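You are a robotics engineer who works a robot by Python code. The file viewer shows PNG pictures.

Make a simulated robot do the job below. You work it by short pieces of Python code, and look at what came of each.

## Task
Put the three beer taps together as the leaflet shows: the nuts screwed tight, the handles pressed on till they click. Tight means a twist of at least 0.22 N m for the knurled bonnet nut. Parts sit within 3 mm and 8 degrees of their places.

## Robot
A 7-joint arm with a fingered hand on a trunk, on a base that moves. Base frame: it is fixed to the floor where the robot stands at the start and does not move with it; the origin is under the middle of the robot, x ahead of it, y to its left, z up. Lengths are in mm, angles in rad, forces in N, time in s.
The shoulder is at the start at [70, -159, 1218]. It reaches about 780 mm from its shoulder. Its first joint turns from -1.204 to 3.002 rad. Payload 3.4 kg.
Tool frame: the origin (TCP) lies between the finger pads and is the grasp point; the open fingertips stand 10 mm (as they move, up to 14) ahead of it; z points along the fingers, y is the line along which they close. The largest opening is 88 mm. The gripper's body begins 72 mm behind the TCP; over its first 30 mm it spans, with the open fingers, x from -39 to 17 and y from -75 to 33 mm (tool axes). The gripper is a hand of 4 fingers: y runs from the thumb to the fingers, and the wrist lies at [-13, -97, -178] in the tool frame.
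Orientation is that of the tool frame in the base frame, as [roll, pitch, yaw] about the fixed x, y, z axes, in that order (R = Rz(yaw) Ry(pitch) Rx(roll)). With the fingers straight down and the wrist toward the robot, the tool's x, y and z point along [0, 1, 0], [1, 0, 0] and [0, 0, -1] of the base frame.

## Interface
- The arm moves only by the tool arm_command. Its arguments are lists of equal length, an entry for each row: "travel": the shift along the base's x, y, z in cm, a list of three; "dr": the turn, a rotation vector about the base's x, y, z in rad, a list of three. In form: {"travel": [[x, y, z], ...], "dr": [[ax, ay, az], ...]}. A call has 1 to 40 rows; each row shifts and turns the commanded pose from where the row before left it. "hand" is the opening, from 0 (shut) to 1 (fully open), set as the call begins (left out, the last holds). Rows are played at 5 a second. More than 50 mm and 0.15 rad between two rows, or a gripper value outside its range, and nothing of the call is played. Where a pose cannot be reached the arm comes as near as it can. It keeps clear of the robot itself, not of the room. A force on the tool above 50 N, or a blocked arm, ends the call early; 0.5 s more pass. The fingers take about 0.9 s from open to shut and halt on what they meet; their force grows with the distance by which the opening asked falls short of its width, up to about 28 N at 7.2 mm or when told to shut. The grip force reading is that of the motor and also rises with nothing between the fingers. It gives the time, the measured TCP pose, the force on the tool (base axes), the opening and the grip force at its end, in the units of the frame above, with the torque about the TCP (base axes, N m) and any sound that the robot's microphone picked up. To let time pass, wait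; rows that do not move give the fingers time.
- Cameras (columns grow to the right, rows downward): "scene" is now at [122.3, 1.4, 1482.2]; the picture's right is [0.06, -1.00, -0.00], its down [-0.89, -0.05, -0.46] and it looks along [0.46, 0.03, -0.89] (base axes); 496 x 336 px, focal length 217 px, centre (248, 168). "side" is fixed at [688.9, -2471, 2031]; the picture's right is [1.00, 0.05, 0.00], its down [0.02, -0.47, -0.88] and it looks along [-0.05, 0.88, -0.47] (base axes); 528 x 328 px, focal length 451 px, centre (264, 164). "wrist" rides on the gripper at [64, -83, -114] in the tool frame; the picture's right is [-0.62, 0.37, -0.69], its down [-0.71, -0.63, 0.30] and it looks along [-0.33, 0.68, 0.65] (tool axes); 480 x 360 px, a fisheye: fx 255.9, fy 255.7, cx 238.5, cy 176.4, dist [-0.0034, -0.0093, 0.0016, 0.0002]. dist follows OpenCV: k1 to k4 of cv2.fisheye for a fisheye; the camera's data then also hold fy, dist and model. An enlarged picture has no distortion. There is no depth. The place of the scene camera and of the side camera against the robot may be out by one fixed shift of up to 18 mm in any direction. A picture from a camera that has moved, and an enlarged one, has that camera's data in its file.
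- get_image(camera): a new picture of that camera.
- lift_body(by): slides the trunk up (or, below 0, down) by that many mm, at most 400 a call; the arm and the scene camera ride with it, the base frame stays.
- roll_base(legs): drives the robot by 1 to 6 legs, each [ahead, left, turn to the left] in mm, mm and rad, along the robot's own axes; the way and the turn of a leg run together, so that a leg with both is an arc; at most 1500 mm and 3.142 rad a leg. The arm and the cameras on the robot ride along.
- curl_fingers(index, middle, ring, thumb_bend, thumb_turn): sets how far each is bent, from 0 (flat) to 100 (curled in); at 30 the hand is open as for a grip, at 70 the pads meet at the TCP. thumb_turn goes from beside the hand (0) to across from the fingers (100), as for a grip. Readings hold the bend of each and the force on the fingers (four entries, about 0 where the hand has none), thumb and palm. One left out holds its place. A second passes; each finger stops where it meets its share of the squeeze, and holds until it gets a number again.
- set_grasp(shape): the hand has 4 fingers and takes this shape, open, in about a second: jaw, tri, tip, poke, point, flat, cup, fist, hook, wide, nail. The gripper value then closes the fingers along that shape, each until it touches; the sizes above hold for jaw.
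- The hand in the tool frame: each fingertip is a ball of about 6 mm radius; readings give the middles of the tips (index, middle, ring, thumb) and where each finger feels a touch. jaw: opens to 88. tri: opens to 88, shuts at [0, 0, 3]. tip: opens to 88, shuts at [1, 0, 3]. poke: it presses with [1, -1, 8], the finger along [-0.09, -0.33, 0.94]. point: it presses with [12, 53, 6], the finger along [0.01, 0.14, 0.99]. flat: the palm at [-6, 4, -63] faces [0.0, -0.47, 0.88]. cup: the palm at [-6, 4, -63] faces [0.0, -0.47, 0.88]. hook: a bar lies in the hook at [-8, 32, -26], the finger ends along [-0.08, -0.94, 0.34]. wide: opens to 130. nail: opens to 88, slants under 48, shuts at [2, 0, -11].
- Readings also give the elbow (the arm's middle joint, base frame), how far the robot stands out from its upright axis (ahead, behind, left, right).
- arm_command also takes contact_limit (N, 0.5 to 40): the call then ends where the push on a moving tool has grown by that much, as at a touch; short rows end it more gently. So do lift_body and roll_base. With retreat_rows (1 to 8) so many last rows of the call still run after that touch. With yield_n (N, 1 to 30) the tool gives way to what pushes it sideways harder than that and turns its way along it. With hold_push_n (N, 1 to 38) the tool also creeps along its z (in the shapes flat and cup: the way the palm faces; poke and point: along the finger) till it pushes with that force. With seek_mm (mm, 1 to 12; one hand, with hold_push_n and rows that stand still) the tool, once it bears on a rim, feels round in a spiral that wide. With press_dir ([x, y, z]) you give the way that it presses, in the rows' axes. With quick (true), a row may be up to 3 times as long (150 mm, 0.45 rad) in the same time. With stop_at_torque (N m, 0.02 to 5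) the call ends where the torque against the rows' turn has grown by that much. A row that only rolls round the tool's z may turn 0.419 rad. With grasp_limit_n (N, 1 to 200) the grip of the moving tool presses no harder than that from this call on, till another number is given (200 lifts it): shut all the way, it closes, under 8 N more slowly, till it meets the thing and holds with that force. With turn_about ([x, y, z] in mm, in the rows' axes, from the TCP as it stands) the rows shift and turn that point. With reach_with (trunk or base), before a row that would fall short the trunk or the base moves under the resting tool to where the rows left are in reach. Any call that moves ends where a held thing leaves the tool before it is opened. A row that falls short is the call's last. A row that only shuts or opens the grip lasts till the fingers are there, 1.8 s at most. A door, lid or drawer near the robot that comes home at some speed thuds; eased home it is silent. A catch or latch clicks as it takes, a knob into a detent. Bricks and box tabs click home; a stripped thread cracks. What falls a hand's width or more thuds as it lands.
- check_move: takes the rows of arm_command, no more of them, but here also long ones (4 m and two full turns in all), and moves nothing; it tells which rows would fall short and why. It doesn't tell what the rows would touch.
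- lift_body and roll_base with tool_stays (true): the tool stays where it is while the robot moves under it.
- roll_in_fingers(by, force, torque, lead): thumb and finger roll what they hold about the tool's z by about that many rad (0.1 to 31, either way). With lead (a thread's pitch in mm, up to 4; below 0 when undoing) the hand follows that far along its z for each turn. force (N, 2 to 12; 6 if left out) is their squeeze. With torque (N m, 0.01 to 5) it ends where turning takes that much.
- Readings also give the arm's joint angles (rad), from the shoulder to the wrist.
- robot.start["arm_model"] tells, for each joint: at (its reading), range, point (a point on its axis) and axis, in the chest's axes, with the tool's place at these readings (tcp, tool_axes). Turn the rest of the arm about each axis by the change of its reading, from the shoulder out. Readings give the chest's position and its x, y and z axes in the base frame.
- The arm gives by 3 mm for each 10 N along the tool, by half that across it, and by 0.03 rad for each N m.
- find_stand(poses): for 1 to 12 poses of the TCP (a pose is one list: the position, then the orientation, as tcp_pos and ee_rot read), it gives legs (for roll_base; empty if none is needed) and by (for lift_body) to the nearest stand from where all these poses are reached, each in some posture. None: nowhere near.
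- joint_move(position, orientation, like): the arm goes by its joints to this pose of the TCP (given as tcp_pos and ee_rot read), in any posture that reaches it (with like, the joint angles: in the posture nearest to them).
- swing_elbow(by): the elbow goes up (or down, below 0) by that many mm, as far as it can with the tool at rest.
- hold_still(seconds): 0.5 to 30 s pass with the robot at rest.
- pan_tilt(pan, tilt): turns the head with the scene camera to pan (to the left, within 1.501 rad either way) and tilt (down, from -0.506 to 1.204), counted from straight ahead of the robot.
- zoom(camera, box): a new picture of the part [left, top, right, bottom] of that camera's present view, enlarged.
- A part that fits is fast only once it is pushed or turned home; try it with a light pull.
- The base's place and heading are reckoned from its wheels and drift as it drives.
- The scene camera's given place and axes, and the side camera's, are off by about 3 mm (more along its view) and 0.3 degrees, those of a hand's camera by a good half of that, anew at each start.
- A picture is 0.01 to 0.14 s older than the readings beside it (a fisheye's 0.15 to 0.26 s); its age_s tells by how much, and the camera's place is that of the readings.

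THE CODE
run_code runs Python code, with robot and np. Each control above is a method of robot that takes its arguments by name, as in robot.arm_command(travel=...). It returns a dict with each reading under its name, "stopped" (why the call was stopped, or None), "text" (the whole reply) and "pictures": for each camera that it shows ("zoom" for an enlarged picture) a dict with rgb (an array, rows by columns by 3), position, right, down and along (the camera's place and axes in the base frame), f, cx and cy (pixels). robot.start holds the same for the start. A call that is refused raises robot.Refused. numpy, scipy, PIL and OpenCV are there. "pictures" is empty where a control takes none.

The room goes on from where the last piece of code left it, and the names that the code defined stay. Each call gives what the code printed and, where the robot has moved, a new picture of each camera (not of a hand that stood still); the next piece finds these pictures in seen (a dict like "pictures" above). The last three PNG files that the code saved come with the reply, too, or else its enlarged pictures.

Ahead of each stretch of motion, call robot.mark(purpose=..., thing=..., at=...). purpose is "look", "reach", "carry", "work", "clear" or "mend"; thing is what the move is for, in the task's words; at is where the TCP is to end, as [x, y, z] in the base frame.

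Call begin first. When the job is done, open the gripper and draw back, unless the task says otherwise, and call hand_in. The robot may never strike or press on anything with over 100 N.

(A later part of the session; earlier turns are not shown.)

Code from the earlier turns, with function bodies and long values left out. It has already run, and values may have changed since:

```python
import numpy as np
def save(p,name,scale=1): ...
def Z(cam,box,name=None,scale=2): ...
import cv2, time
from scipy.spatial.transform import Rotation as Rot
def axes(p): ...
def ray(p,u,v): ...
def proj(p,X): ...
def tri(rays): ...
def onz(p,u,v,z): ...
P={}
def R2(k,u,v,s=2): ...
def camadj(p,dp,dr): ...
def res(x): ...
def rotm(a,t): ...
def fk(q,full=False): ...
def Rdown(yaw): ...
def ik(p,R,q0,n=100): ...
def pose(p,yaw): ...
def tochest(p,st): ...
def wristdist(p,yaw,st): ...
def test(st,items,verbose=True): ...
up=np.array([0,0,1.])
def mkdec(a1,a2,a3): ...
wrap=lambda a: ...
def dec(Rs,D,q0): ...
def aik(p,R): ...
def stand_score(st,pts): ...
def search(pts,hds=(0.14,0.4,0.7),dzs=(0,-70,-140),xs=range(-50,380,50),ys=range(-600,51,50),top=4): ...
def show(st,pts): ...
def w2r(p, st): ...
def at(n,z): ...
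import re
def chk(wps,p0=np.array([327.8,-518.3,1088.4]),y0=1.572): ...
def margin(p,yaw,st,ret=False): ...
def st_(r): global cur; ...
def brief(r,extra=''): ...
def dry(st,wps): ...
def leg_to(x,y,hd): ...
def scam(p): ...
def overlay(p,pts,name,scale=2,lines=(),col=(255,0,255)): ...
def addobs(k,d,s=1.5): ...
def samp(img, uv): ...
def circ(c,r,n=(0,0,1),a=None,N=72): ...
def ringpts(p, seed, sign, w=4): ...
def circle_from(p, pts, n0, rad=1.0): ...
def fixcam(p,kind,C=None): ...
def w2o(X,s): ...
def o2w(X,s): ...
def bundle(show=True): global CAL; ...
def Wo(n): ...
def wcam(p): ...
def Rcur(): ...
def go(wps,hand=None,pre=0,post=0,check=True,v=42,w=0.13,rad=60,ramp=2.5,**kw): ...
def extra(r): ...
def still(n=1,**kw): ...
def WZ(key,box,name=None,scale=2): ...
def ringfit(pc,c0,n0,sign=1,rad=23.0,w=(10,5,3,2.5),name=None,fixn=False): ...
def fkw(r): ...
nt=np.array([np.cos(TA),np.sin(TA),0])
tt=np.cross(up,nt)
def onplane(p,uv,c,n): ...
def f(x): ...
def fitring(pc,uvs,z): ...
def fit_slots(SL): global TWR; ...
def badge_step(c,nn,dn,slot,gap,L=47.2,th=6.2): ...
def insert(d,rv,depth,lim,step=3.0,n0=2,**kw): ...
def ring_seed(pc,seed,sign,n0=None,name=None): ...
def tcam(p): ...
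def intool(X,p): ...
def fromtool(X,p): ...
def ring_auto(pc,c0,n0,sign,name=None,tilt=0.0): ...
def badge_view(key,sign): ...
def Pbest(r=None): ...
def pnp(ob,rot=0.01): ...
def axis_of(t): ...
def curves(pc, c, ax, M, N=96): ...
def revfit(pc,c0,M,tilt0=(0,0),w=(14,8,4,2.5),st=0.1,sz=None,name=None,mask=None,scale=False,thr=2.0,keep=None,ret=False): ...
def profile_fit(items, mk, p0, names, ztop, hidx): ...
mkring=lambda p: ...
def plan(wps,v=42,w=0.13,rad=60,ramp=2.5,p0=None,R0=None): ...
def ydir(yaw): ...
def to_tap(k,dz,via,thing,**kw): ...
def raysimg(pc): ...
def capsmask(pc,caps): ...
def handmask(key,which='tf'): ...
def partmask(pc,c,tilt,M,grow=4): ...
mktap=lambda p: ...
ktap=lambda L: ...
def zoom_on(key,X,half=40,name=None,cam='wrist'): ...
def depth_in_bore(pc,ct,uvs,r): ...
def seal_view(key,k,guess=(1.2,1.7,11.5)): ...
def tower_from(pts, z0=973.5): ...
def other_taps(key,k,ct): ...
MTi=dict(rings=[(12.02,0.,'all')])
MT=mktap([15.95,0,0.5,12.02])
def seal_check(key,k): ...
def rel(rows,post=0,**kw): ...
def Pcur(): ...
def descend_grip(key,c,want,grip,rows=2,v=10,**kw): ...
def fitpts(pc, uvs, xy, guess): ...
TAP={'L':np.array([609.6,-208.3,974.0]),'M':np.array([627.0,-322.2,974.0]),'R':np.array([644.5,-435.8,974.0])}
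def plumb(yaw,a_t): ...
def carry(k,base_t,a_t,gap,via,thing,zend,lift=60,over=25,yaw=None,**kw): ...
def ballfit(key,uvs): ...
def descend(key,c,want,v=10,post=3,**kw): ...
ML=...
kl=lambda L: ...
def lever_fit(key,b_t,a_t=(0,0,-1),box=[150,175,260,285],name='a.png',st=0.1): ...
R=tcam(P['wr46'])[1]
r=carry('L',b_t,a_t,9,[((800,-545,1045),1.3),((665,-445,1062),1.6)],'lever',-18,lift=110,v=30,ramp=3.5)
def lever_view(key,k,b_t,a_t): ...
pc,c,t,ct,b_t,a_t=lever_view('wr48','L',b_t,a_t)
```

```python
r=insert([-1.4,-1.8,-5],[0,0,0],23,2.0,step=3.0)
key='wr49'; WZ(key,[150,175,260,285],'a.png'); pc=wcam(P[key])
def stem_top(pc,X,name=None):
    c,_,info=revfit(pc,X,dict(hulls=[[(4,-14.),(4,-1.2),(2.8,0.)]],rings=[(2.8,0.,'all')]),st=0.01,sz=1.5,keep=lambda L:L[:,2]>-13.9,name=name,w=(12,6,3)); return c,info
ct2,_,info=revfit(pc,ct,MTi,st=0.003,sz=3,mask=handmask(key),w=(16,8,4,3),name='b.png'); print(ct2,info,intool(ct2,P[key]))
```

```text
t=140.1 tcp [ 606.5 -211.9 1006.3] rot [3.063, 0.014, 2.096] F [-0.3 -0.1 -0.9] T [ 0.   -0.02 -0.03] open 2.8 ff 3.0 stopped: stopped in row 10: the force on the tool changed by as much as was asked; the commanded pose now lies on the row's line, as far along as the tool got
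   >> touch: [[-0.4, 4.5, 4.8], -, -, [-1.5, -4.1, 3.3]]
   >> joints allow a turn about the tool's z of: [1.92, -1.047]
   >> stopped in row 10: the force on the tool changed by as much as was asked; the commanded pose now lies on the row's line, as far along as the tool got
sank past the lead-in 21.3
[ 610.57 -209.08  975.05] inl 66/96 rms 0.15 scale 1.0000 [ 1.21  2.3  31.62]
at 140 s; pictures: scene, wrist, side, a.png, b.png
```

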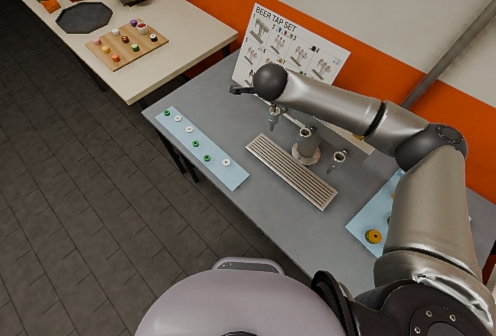

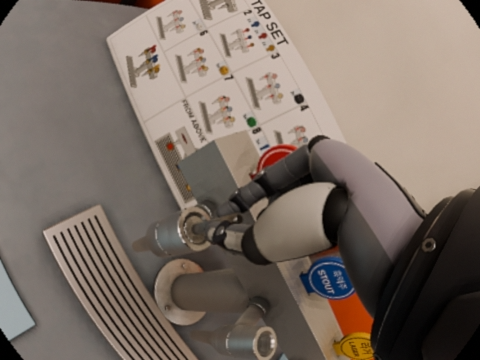

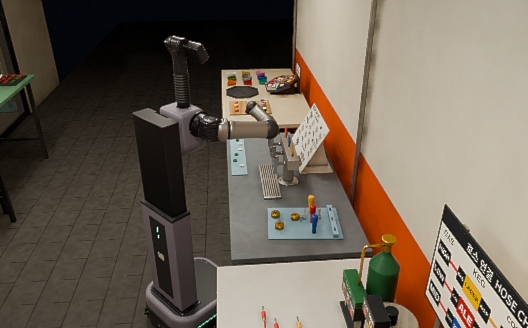

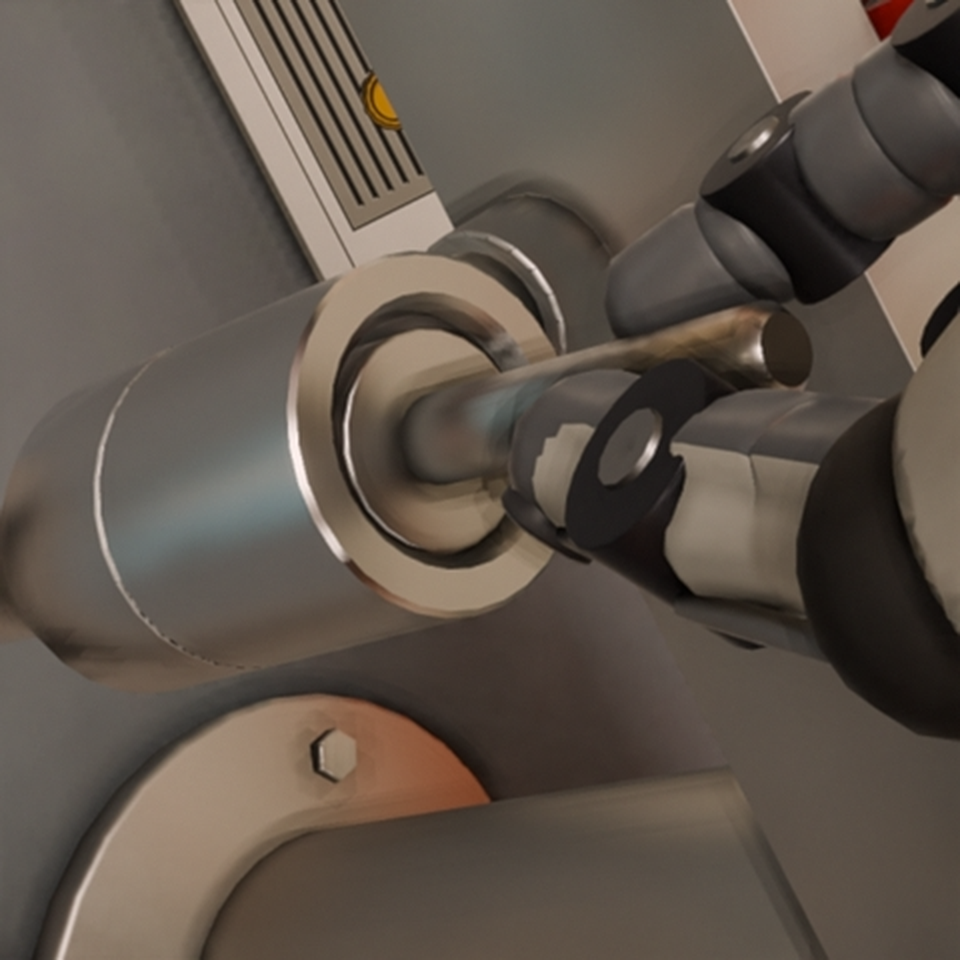

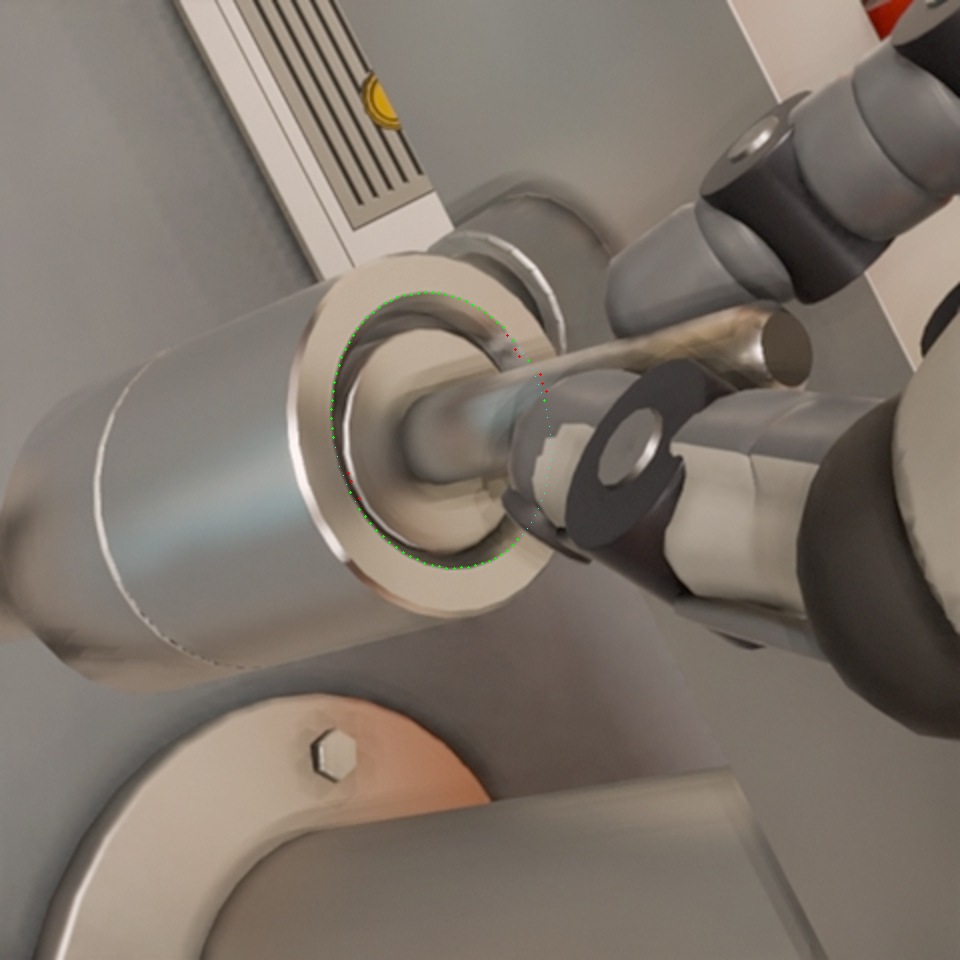

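```python
robot.mark(purpose='clear',thing='lever',at=Pcur().round().tolist())
r=still(1,hand=0.25)
key='wr50'; WZ(key,[150,175,260,285]); pc=wcam(P[key])
ct2,_,info=revfit(pc,ct,MTi,st=0.003,sz=3,mask=handmask(key),w=(16,8,4,3)); print(ct2,info)
c,t,info=revfit(pc,ct2-[0,0,18],ML,st=0.03,sz=3,mask=handmask(key,'t'),keep=lambda L:kl(L)&(L[:,2]>15.7),name='b.png',w=(14,8,5,3)); print(c-ct2,t,info)
p=Pcur(); g=np.array([866.6,-668.3,819])
robot.mark(purpose='reach',thing='lever',at=g.round().tolist())
r=go([(p+[0,0,45],Rcur()),((680,-470,1050),1.6),((820,-620,1000),1.45),(g+[0,0,90],1.42),(g+[0,0,26],1.42)],rad=60,post=3)
pc,c,t,b_t,a_t=lever_fit('wr51',[0.9,1,77],box=[125,180,255,300],st=0.003)
```

```text
t=141.7 tcp [ 607.3 -209.7 1007.2] rot [3.06, 0.013, 2.097] F [ 0.3 -0.6  0.4] T [-0.01 -0.03  0.  ] open 18.4 ff 0.1 stopped: None
   >> mean force: [0.01, 0.02, -0.2]
   >> joints allow a turn about the tool's z of: [1.92, -1.047]
[ 612.67 -209.11  971.97] inl 28/96 rms 0.44 scale 1.0000
[ -2.83   0.98 -16.05] [-0.    0.02] inl 245/450 rms 0.27 scale 1.0000
rows 23 t=147.1 tcp [ 864.8 -669.6  846.1] rot [3.139, 0.005, 1.422] F [ 0.4 -0.8  0. ] T [-0.04  0.03  0.01] open 18.4 ff 0.1 stopped: None
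   >> mean force: [0.15, 0.12, 0.16]
   >> joints allow a turn about the tool's z of: [1.745, -0.524]
lever [ 866.39 -667.62  767.97] [-0.006, -0.003] inl 178/397 rms 0.32 scale 1.0000 base [ 2.77  2.04 78.56] axis [0.0, -0.001, -1.0] at pinch [2.78 2.   3.  ]
at 147 s; pictures: scene, wrist, side, b.png, a.png
```

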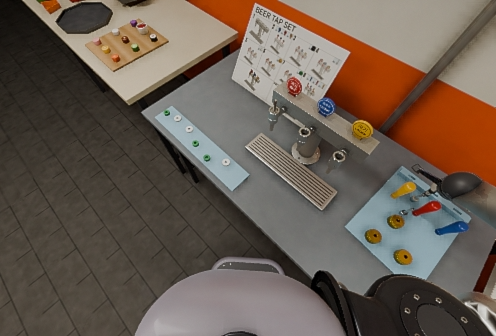

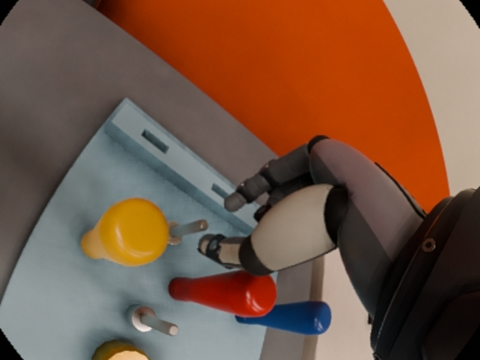

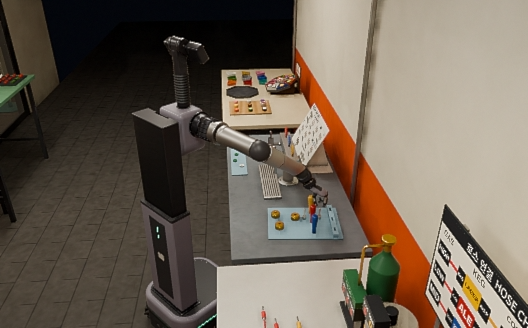

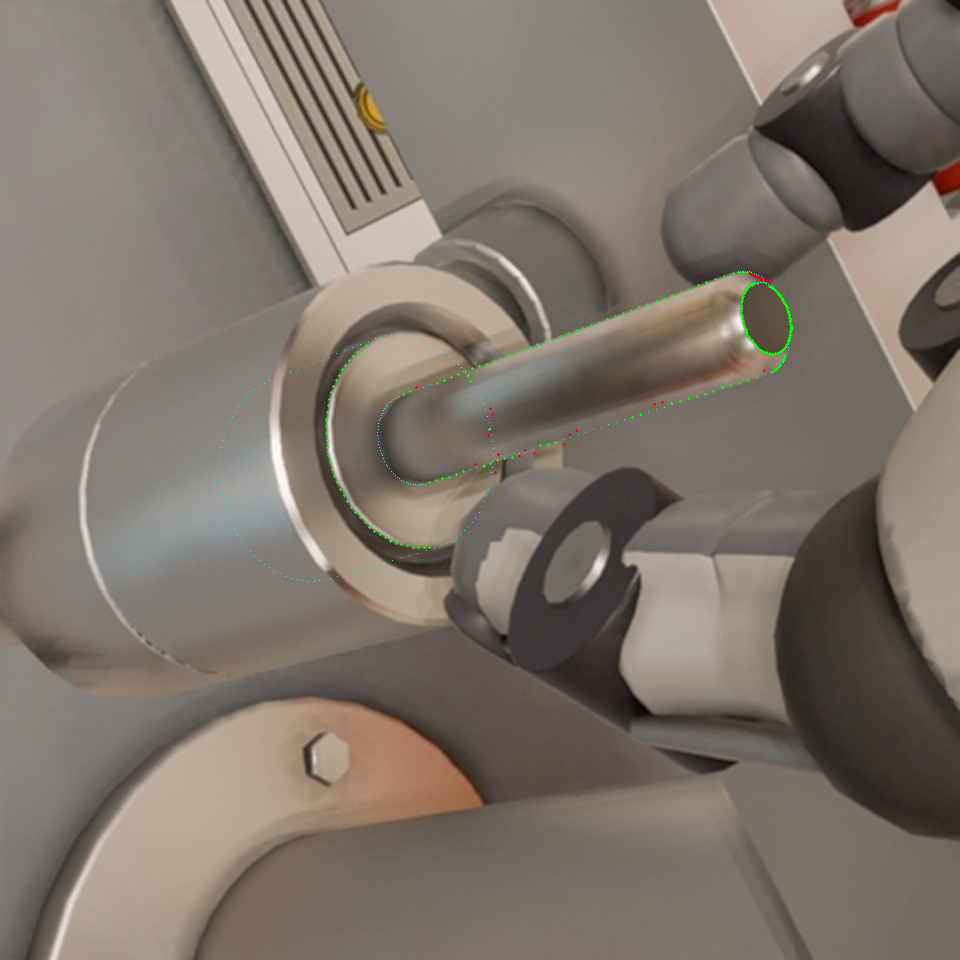

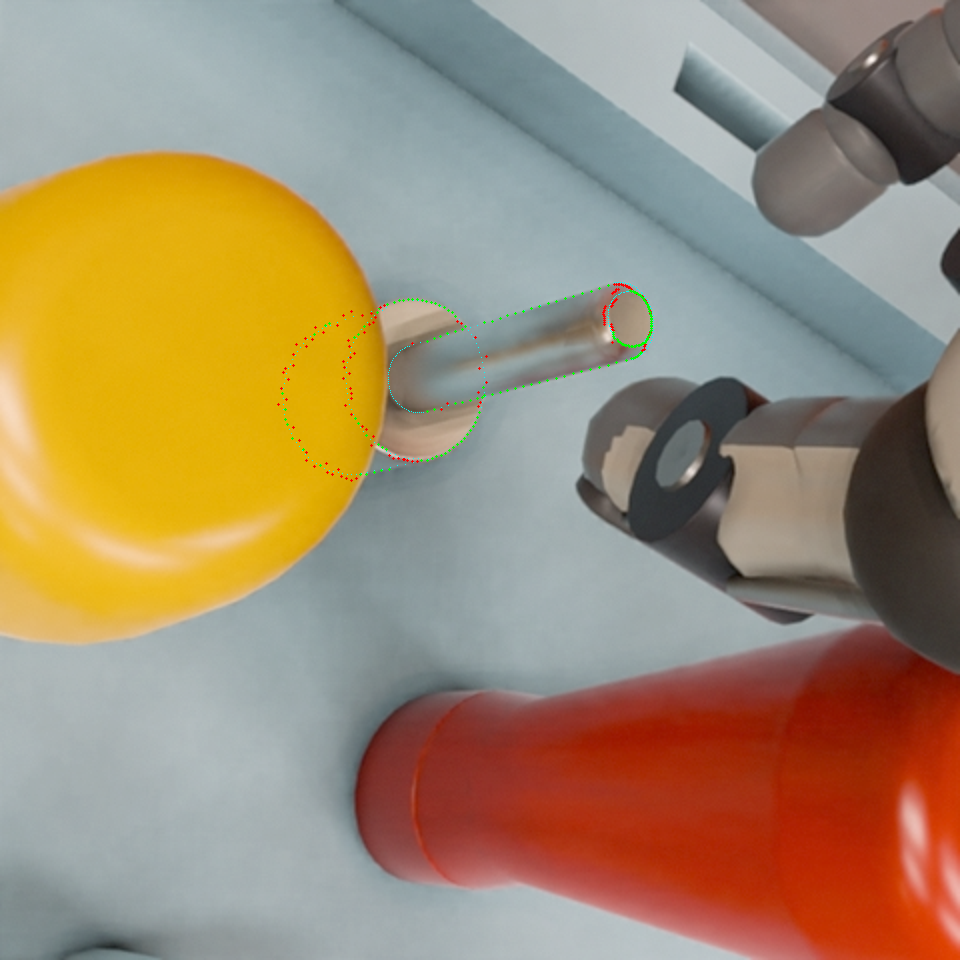

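```python
off=c+[0,0,58]-Wo('levB'); print(off,[intool(Wo(n)+off,P['wr51']) for n in('hR','hY')])
pA=zoom_on('wr51a',Wo('levA')-[0,0,25],40); cA,_,info=revfit(pA,[795.5,-675.5,768],ML,st=0.003,sz=2,keep=kl,w=(20,10,5,3),name='b.png'); print(cA,info)
r=descend('wr51',c+[0,0,58],[0.9,1.2,-8.5])
pc,c,t,b_t,a_t=lever_fit('wr52',[0.9,1.2,49.5],st=0.003)
```

```text
[ 0.43 -1.38  0.74] [array([-35.52, -27.65, -14.09]), array([ 43.33, -44.99, -14.6 ])]
[ 794.81 -674.8   767.56] inl 224/405 rms 0.29 scale 1.0000
[  1.3    1.18 -29.06] t=148.7 tcp [ 868.3 -668.2  816.5] rot [3.139, 0.005, 1.422] F [0.1 0.1 0.9] T [-0.02 -0.01  0.01] open 18.4 ff 0.0 stopped: None
lever [ 869.73 -669.7   766.47] [-0.005, -0.003] inl 226/436 rms 0.34 scale 1.0000 base [-0.49  1.39 50.69] axis [-0.002, 0.001, -1.0] at pinch [-0.61  1.42  3.  ]
at 149 s; pictures: scene, wrist, side, b.png, a.png
```

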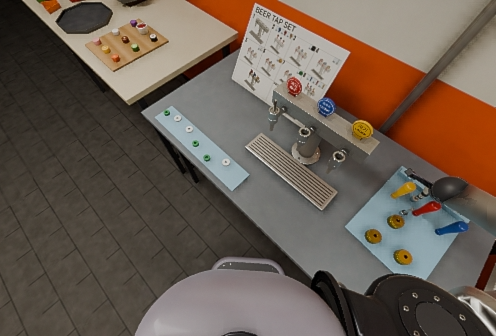

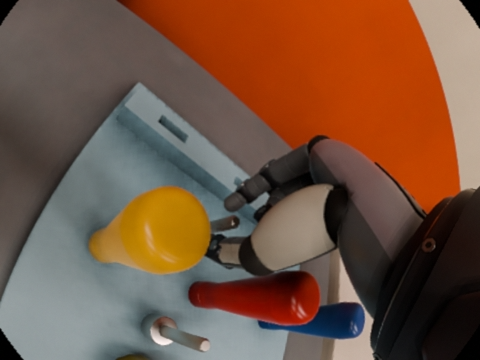

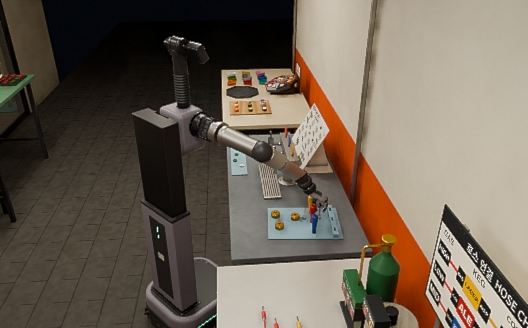

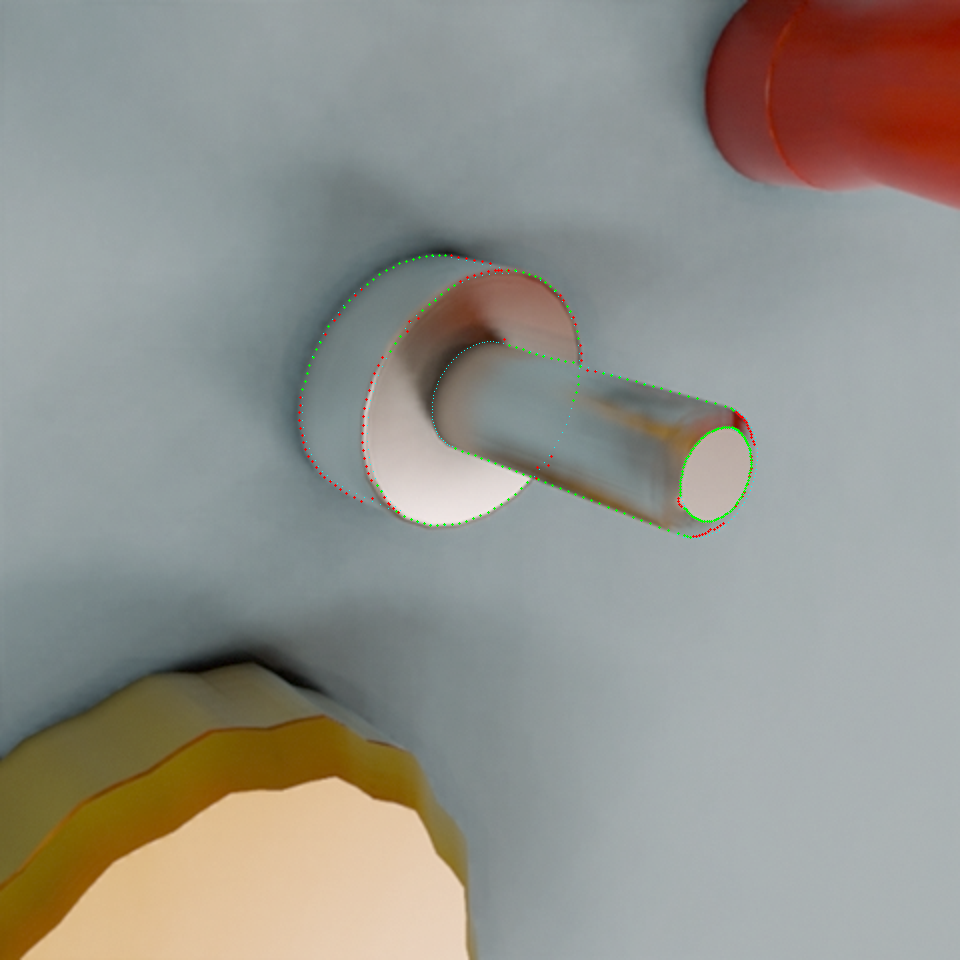

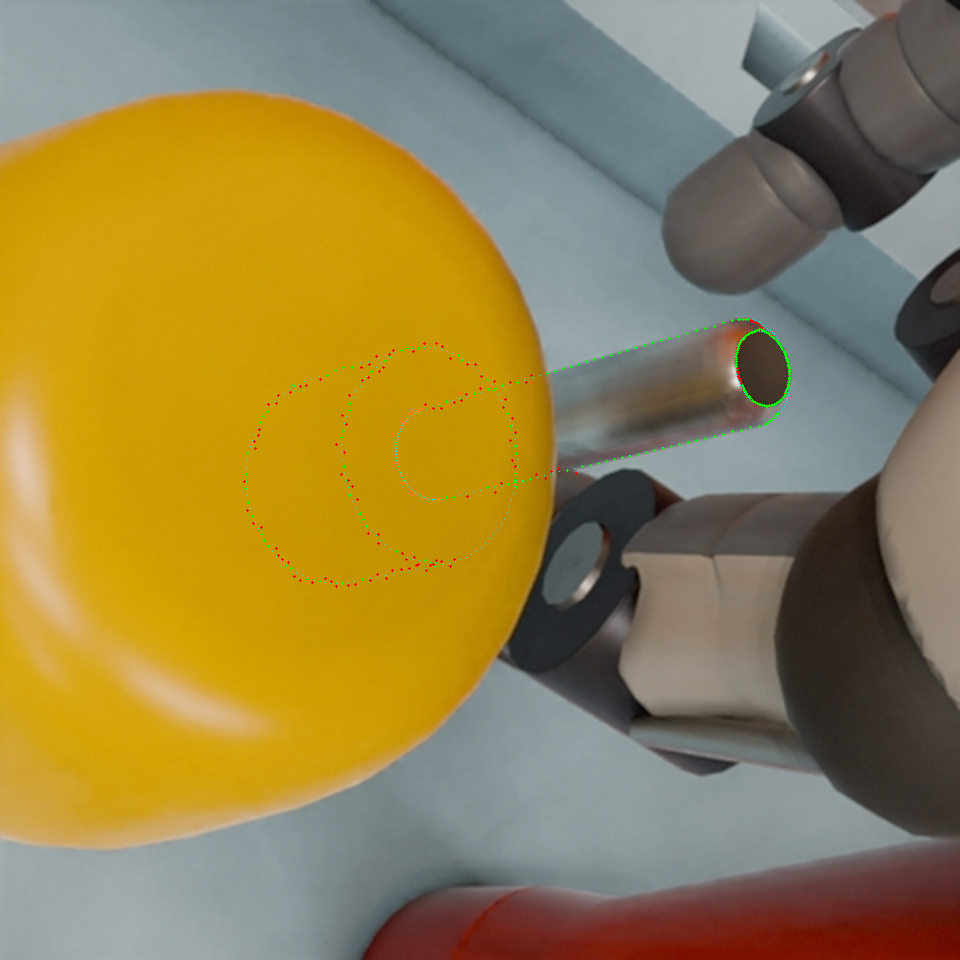

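```python
pA=zoom_on('wr52a',cA+[0,0,30],45); cA2,_,info=revfit(pA,cA+[3,-2,-1],ML,st=0.003,sz=3,keep=kl,w=(24,12,5,3),name='b.png'); print(cA2,info,cA2-cA)
o,d=ray(pc,*proj(pc,c+axis_of(t)*58))
for dz in (-0.5,0,0.5): X=o+d*(cA2[2]+0.2+dz+58-o[2])/d[2]; print(intool(X,P['wr52']))
print(intool(np.array([866.39,-667.62,825.97])+cA2-cA,P['wr52']))
```

```text
[ 796.79 -675.48  767.87] inl 248/430 rms 0.30 scale 1.0000 [ 1.98 -0.68  0.31]
[ 0.06  0.54 -8.42]
[ 0.38  0.15 -8.93]
[ 0.7  -0.25 -9.43]
[ 0.26  0.11 -9.14]
at 149 s; pictures: b.png
```

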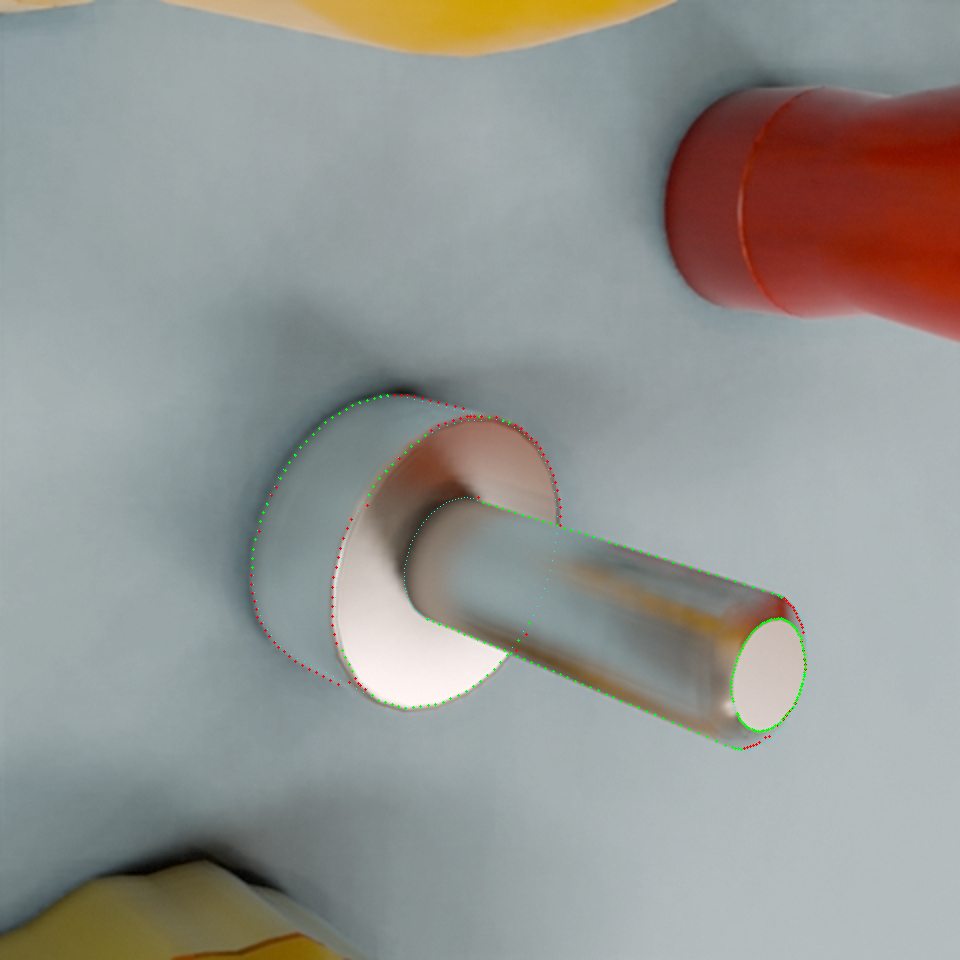

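```python
def touches(r):
    m=re.search(r'touch: (.*)',r['text']); 
    return [] if not m else [np.array(eval(a)) for a in re.findall(r'\[-?[\d.]+, -?[\d.]+, -?[\d.]+\]',m.group(1))]
r=still(3,hand=0,grasp_limit_n=5); print(r['finger forces'],r['fingertips'])
tx=np.mean([a[0] for a in touches(r)]); print('touch x',tx)
if abs(tx-0.35)<1.3 and r['finger forces'][4]>2:
    a_t=np.array([-0.01,0.06,-1]); a_t/=np.linalg.norm(a_t); b_t=np.array([0.7,-0.8,49.2])
    r=carry('M',b_t,a_t,9,[((800,-570,1045),1.45),((668,-450,1062),1.6)],'lever',-18,lift=120,v=30,ramp=3.5)
    print(r['finger forces'],r['fingertips'])
    pc,c,t,ct,b_t,a_t=lever_view('wr53','M',b_t,a_t)
```

```text
t=150.3 tcp [ 868.3 -668.1  816.7] rot [3.139, 0.005, 1.422] F [ 0.3 -0.4  0.5] T [ 0.02 -0.02 -0.03] open 0.0 ff 3.1 stopped: None
   >> mean force: [-0.17, -0.08, 0.13]
   >> touch: [[0.4, -0.7, 3.8], -, -, [-1.9, -7.2, 3.0]]
   >> joints allow a turn about the tool's z of: [1.571, -0.524]
[6.0, 0.1, 0.0, 0.0, 5.5, 0.1] [[1.4, 4.1, 3.9], [-6.3, -3.4, -45.0], [-21.2, -5.0, -51.5], [-0.8, -11.9, 2.3]]
touch x -0.75
rows 27 t=156.3 tcp [ 622.4 -321.9 1031.7] rot [3.082, 0.01, 1.899] F [ 0.2  0.1 -0.8] T [ 0.02  0.01 -0.02] open 0.0 ff 5.3 stopped: None
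   >> mean force: [-0.08, 0.22, -0.02]
   >> joints allow a turn about the tool's z of: [4.887, -1.222]
   >> heard: thud
[0.0, 0.0, 0.0, 0.0, 0.1, 0.0] [[2.1, 1.9, 2.7], [-6.9, -2.9, -41.9], [-20.7, -6.4, -49.3], [-0.7, -4.8, 3.6]]
lever [ 629.29 -319.92  982.64] [0.068, -0.112] inl 42/413 rms 0.40 scale 1.0000 base [-0.31  4.15 50.3 ] axis [-0.039, -0.069, -0.997] at pinch [-2.18  0.87  3.15]
tap [ 627.29 -322.19  973.15] inl 62/214 rms 0.31 scale 1.0000 [-2.   -2.27 -9.49]
L [ 616.88 -202.26  962.07] inl 35/96 rms 0.42 scale 1.0000
R [ 643.01 -435.23  975.19] inl 93/96 rms 0.21 scale 1.0000
tower [ 626.53 -321.9   974.6 ] [ -0.48  -0.04 146.49] res 1.4
[ 626.53 -321.9   974.6 ] [-2.76 -1.97 -8.04]
at 158 s; pictures: scene, wrist, side, a.png, b.png
```

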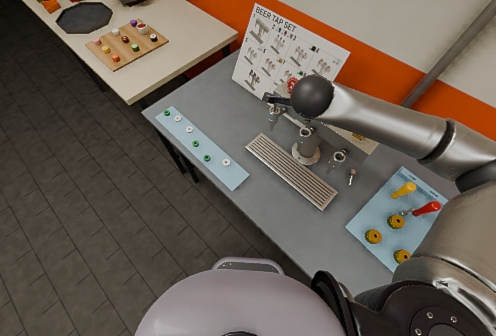

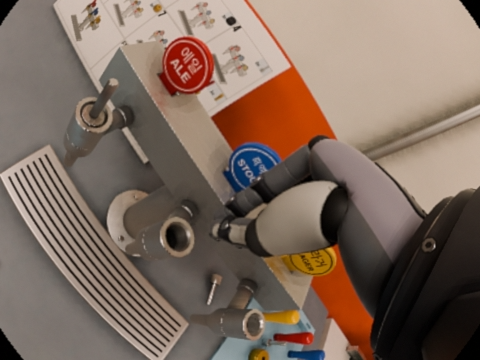

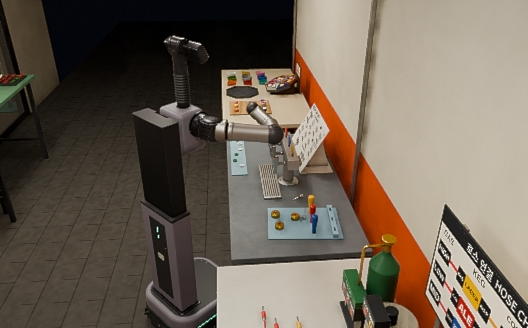

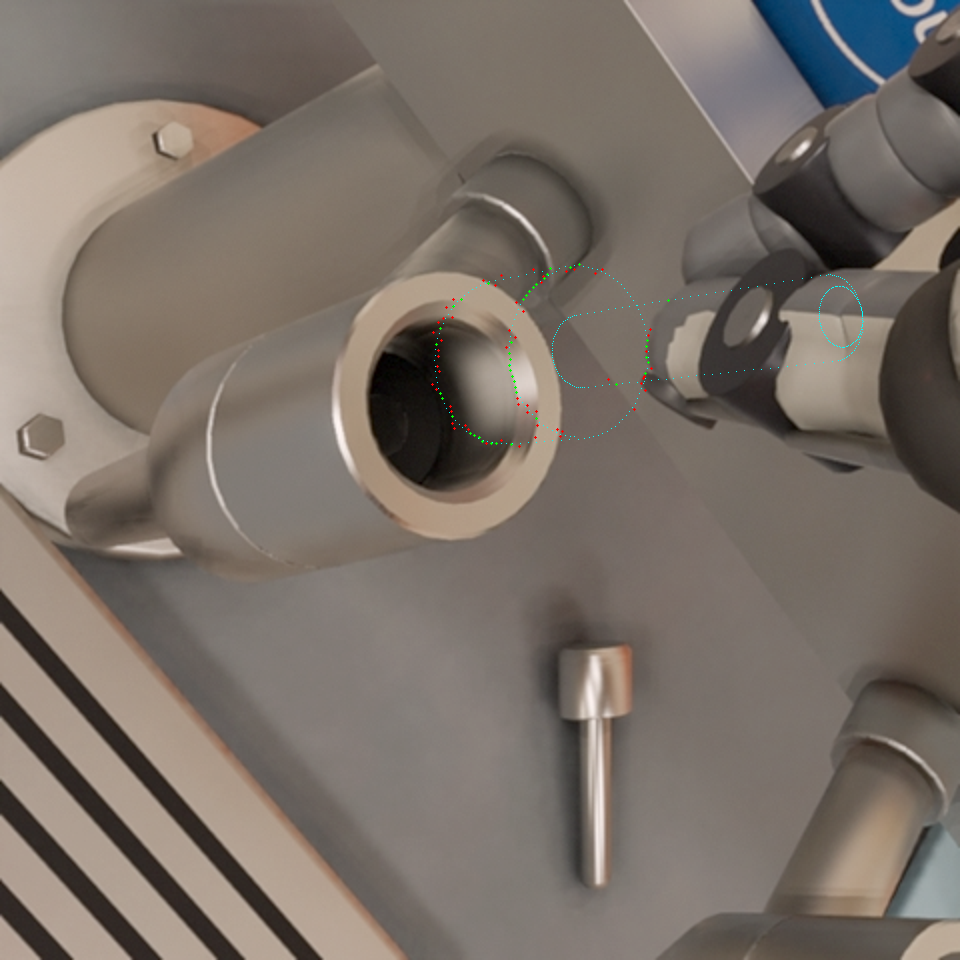

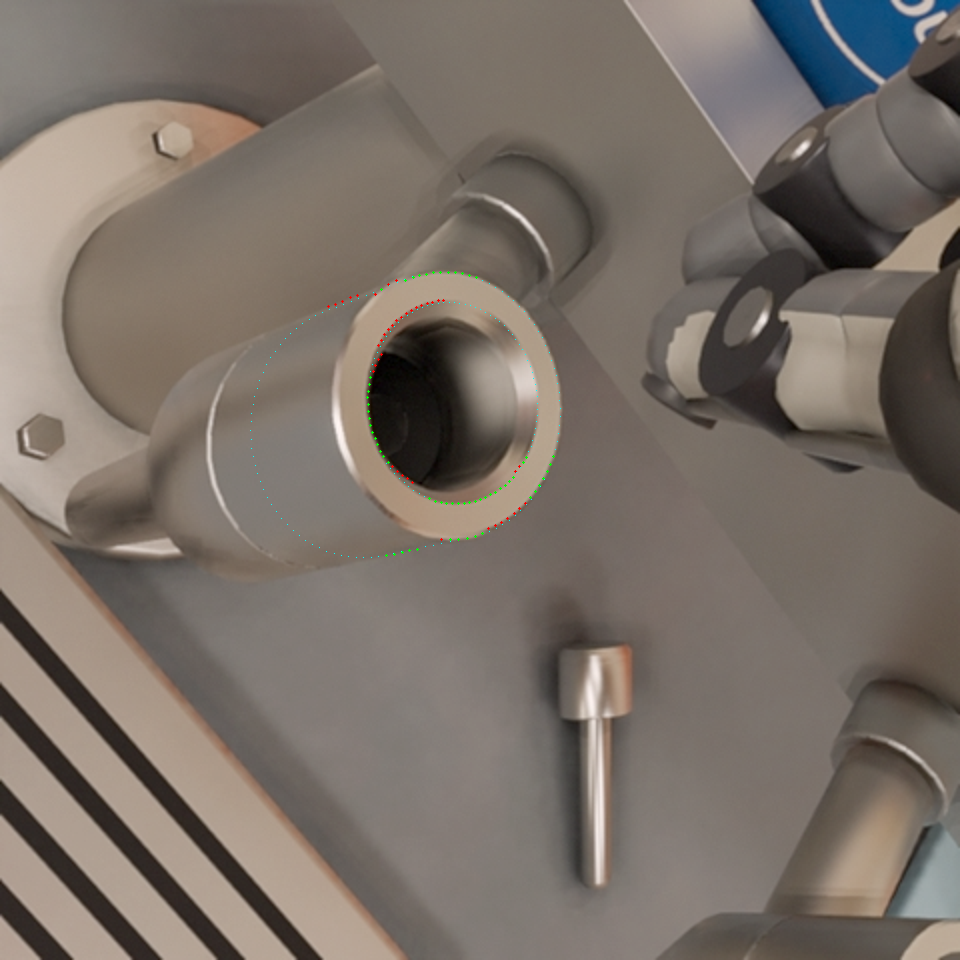

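```python
pw=zoom_on('wr54',[755,-470,772],35,'a.png'); psc=zoom_on('sc54',[755,-470,772],28,'b.png',cam='scene'); psd=zoom_on('sd54',[755,-470,772],28,'c.png',cam='side')
```

```text
at 158 s; pictures: a.png, b.png, c.png
```

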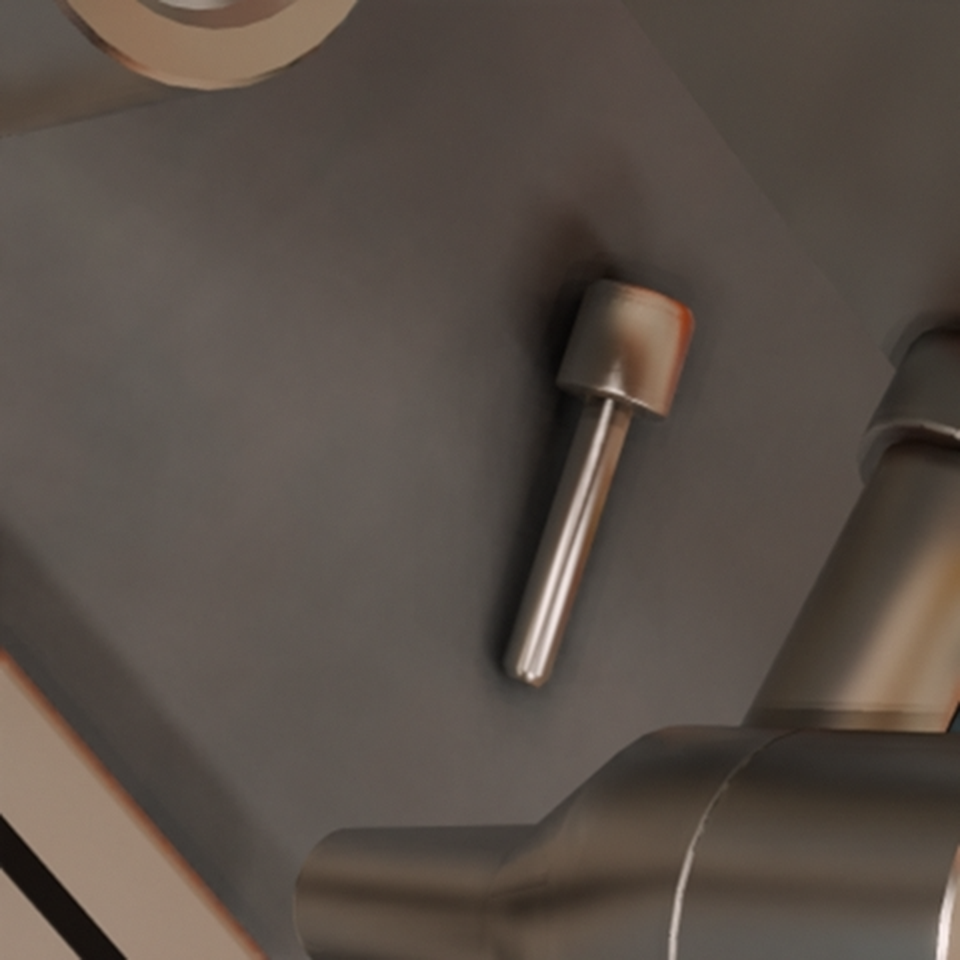

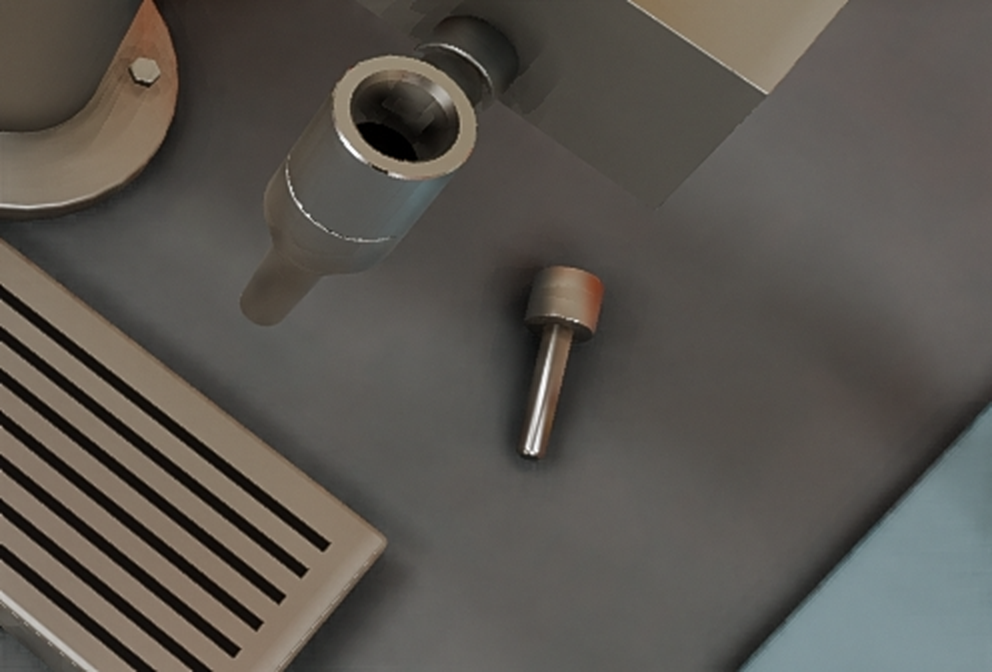

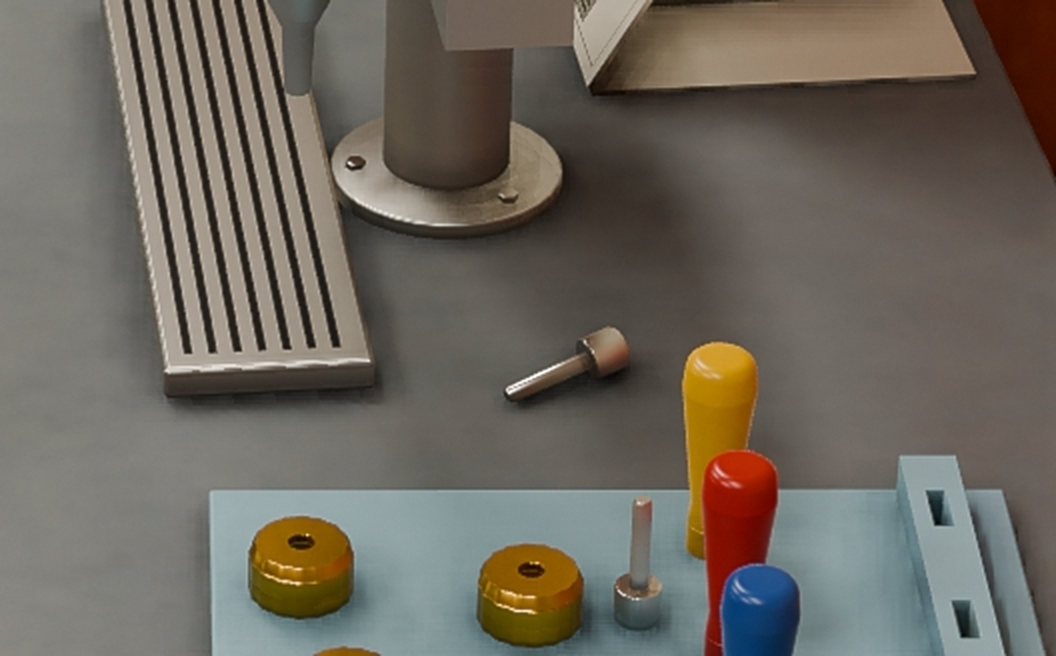

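```python
tip_,e1=tri([ray(pw,526/2,676/2),ray(psc,532/2,454/2)]); sh_,e2=tri([ray(pw,610/2,388/2),ray(psc,560/2,322/2)]); print(tip_,e1,sh_,e2,np.linalg.norm(tip_-sh_))
def lying_fit(pc,base,axis,name='a.png',mask=None,w=(14,8,5,3),sz=2,st=0.1):
    # fit a lever of any attitude by turning the camera into the lever's frame
    axis=np.array(axis)/np.linalg.norm(axis); ax=np.cross(axis,up); Rq=Rot.from_rotvec(ax/np.linalg.norm(ax)*np.arccos(axis@up))
    q=dict(pc); A=axes(pc); q['position']=Rq.apply(np.array(pc['position'])-base); q['right'],q['down'],q['along']=Rq.apply(A)
    c,t,info=revfit(q,np.zeros(3),dict(hulls=ML['hulls']),st=st,sz=sz,keep=kl,name=name,w=w,mask=mask)
    return base+Rq.inv().apply(c),Rq.inv().apply(axis_of(t)),info
ax_=(tip_-sh_)/np.linalg.norm(tip_-sh_); b_,ax2,info=lying_fit(pw,tip_-58*ax_,ax_); print(b_,ax2.round(3).tolist(),info,b_+58*ax2)
time.sleep(1.0)
pw2=zoom_on('wr55',[755,-470,772],35); print(lying_fit(pw2,b_,ax2,'b.png'))
for n,X in (('base',b_),('tip',b_+58*ax2)): print(n,'tower frame u,v',((X-TAP['M'])@nt).round(1),((X-TAP['M'])@tt).round(1))
```

```text
[ 738.81 -500.18  767.24] [0.22, 0.22] [ 774.78 -476.8   772.4 ] [0.53, 0.53] 43.21076491964622
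[ 785.92 -468.24  776.59] [-0.792, -0.574, -0.208] inl 150/292 rms 0.35 scale 1.0000 [ 739.97 -501.51  764.54]
(array([ 785.88, -468.18,  776.68]), array([-0.79, -0.58, -0.21]), 'inl 151/292 rms 0.35 scale 1.0000')
base tower frame u,v 135.6 -167.9
tip tower frame u,v 85.3 -194.0
at 158 s; pictures: a.png, b.png
```

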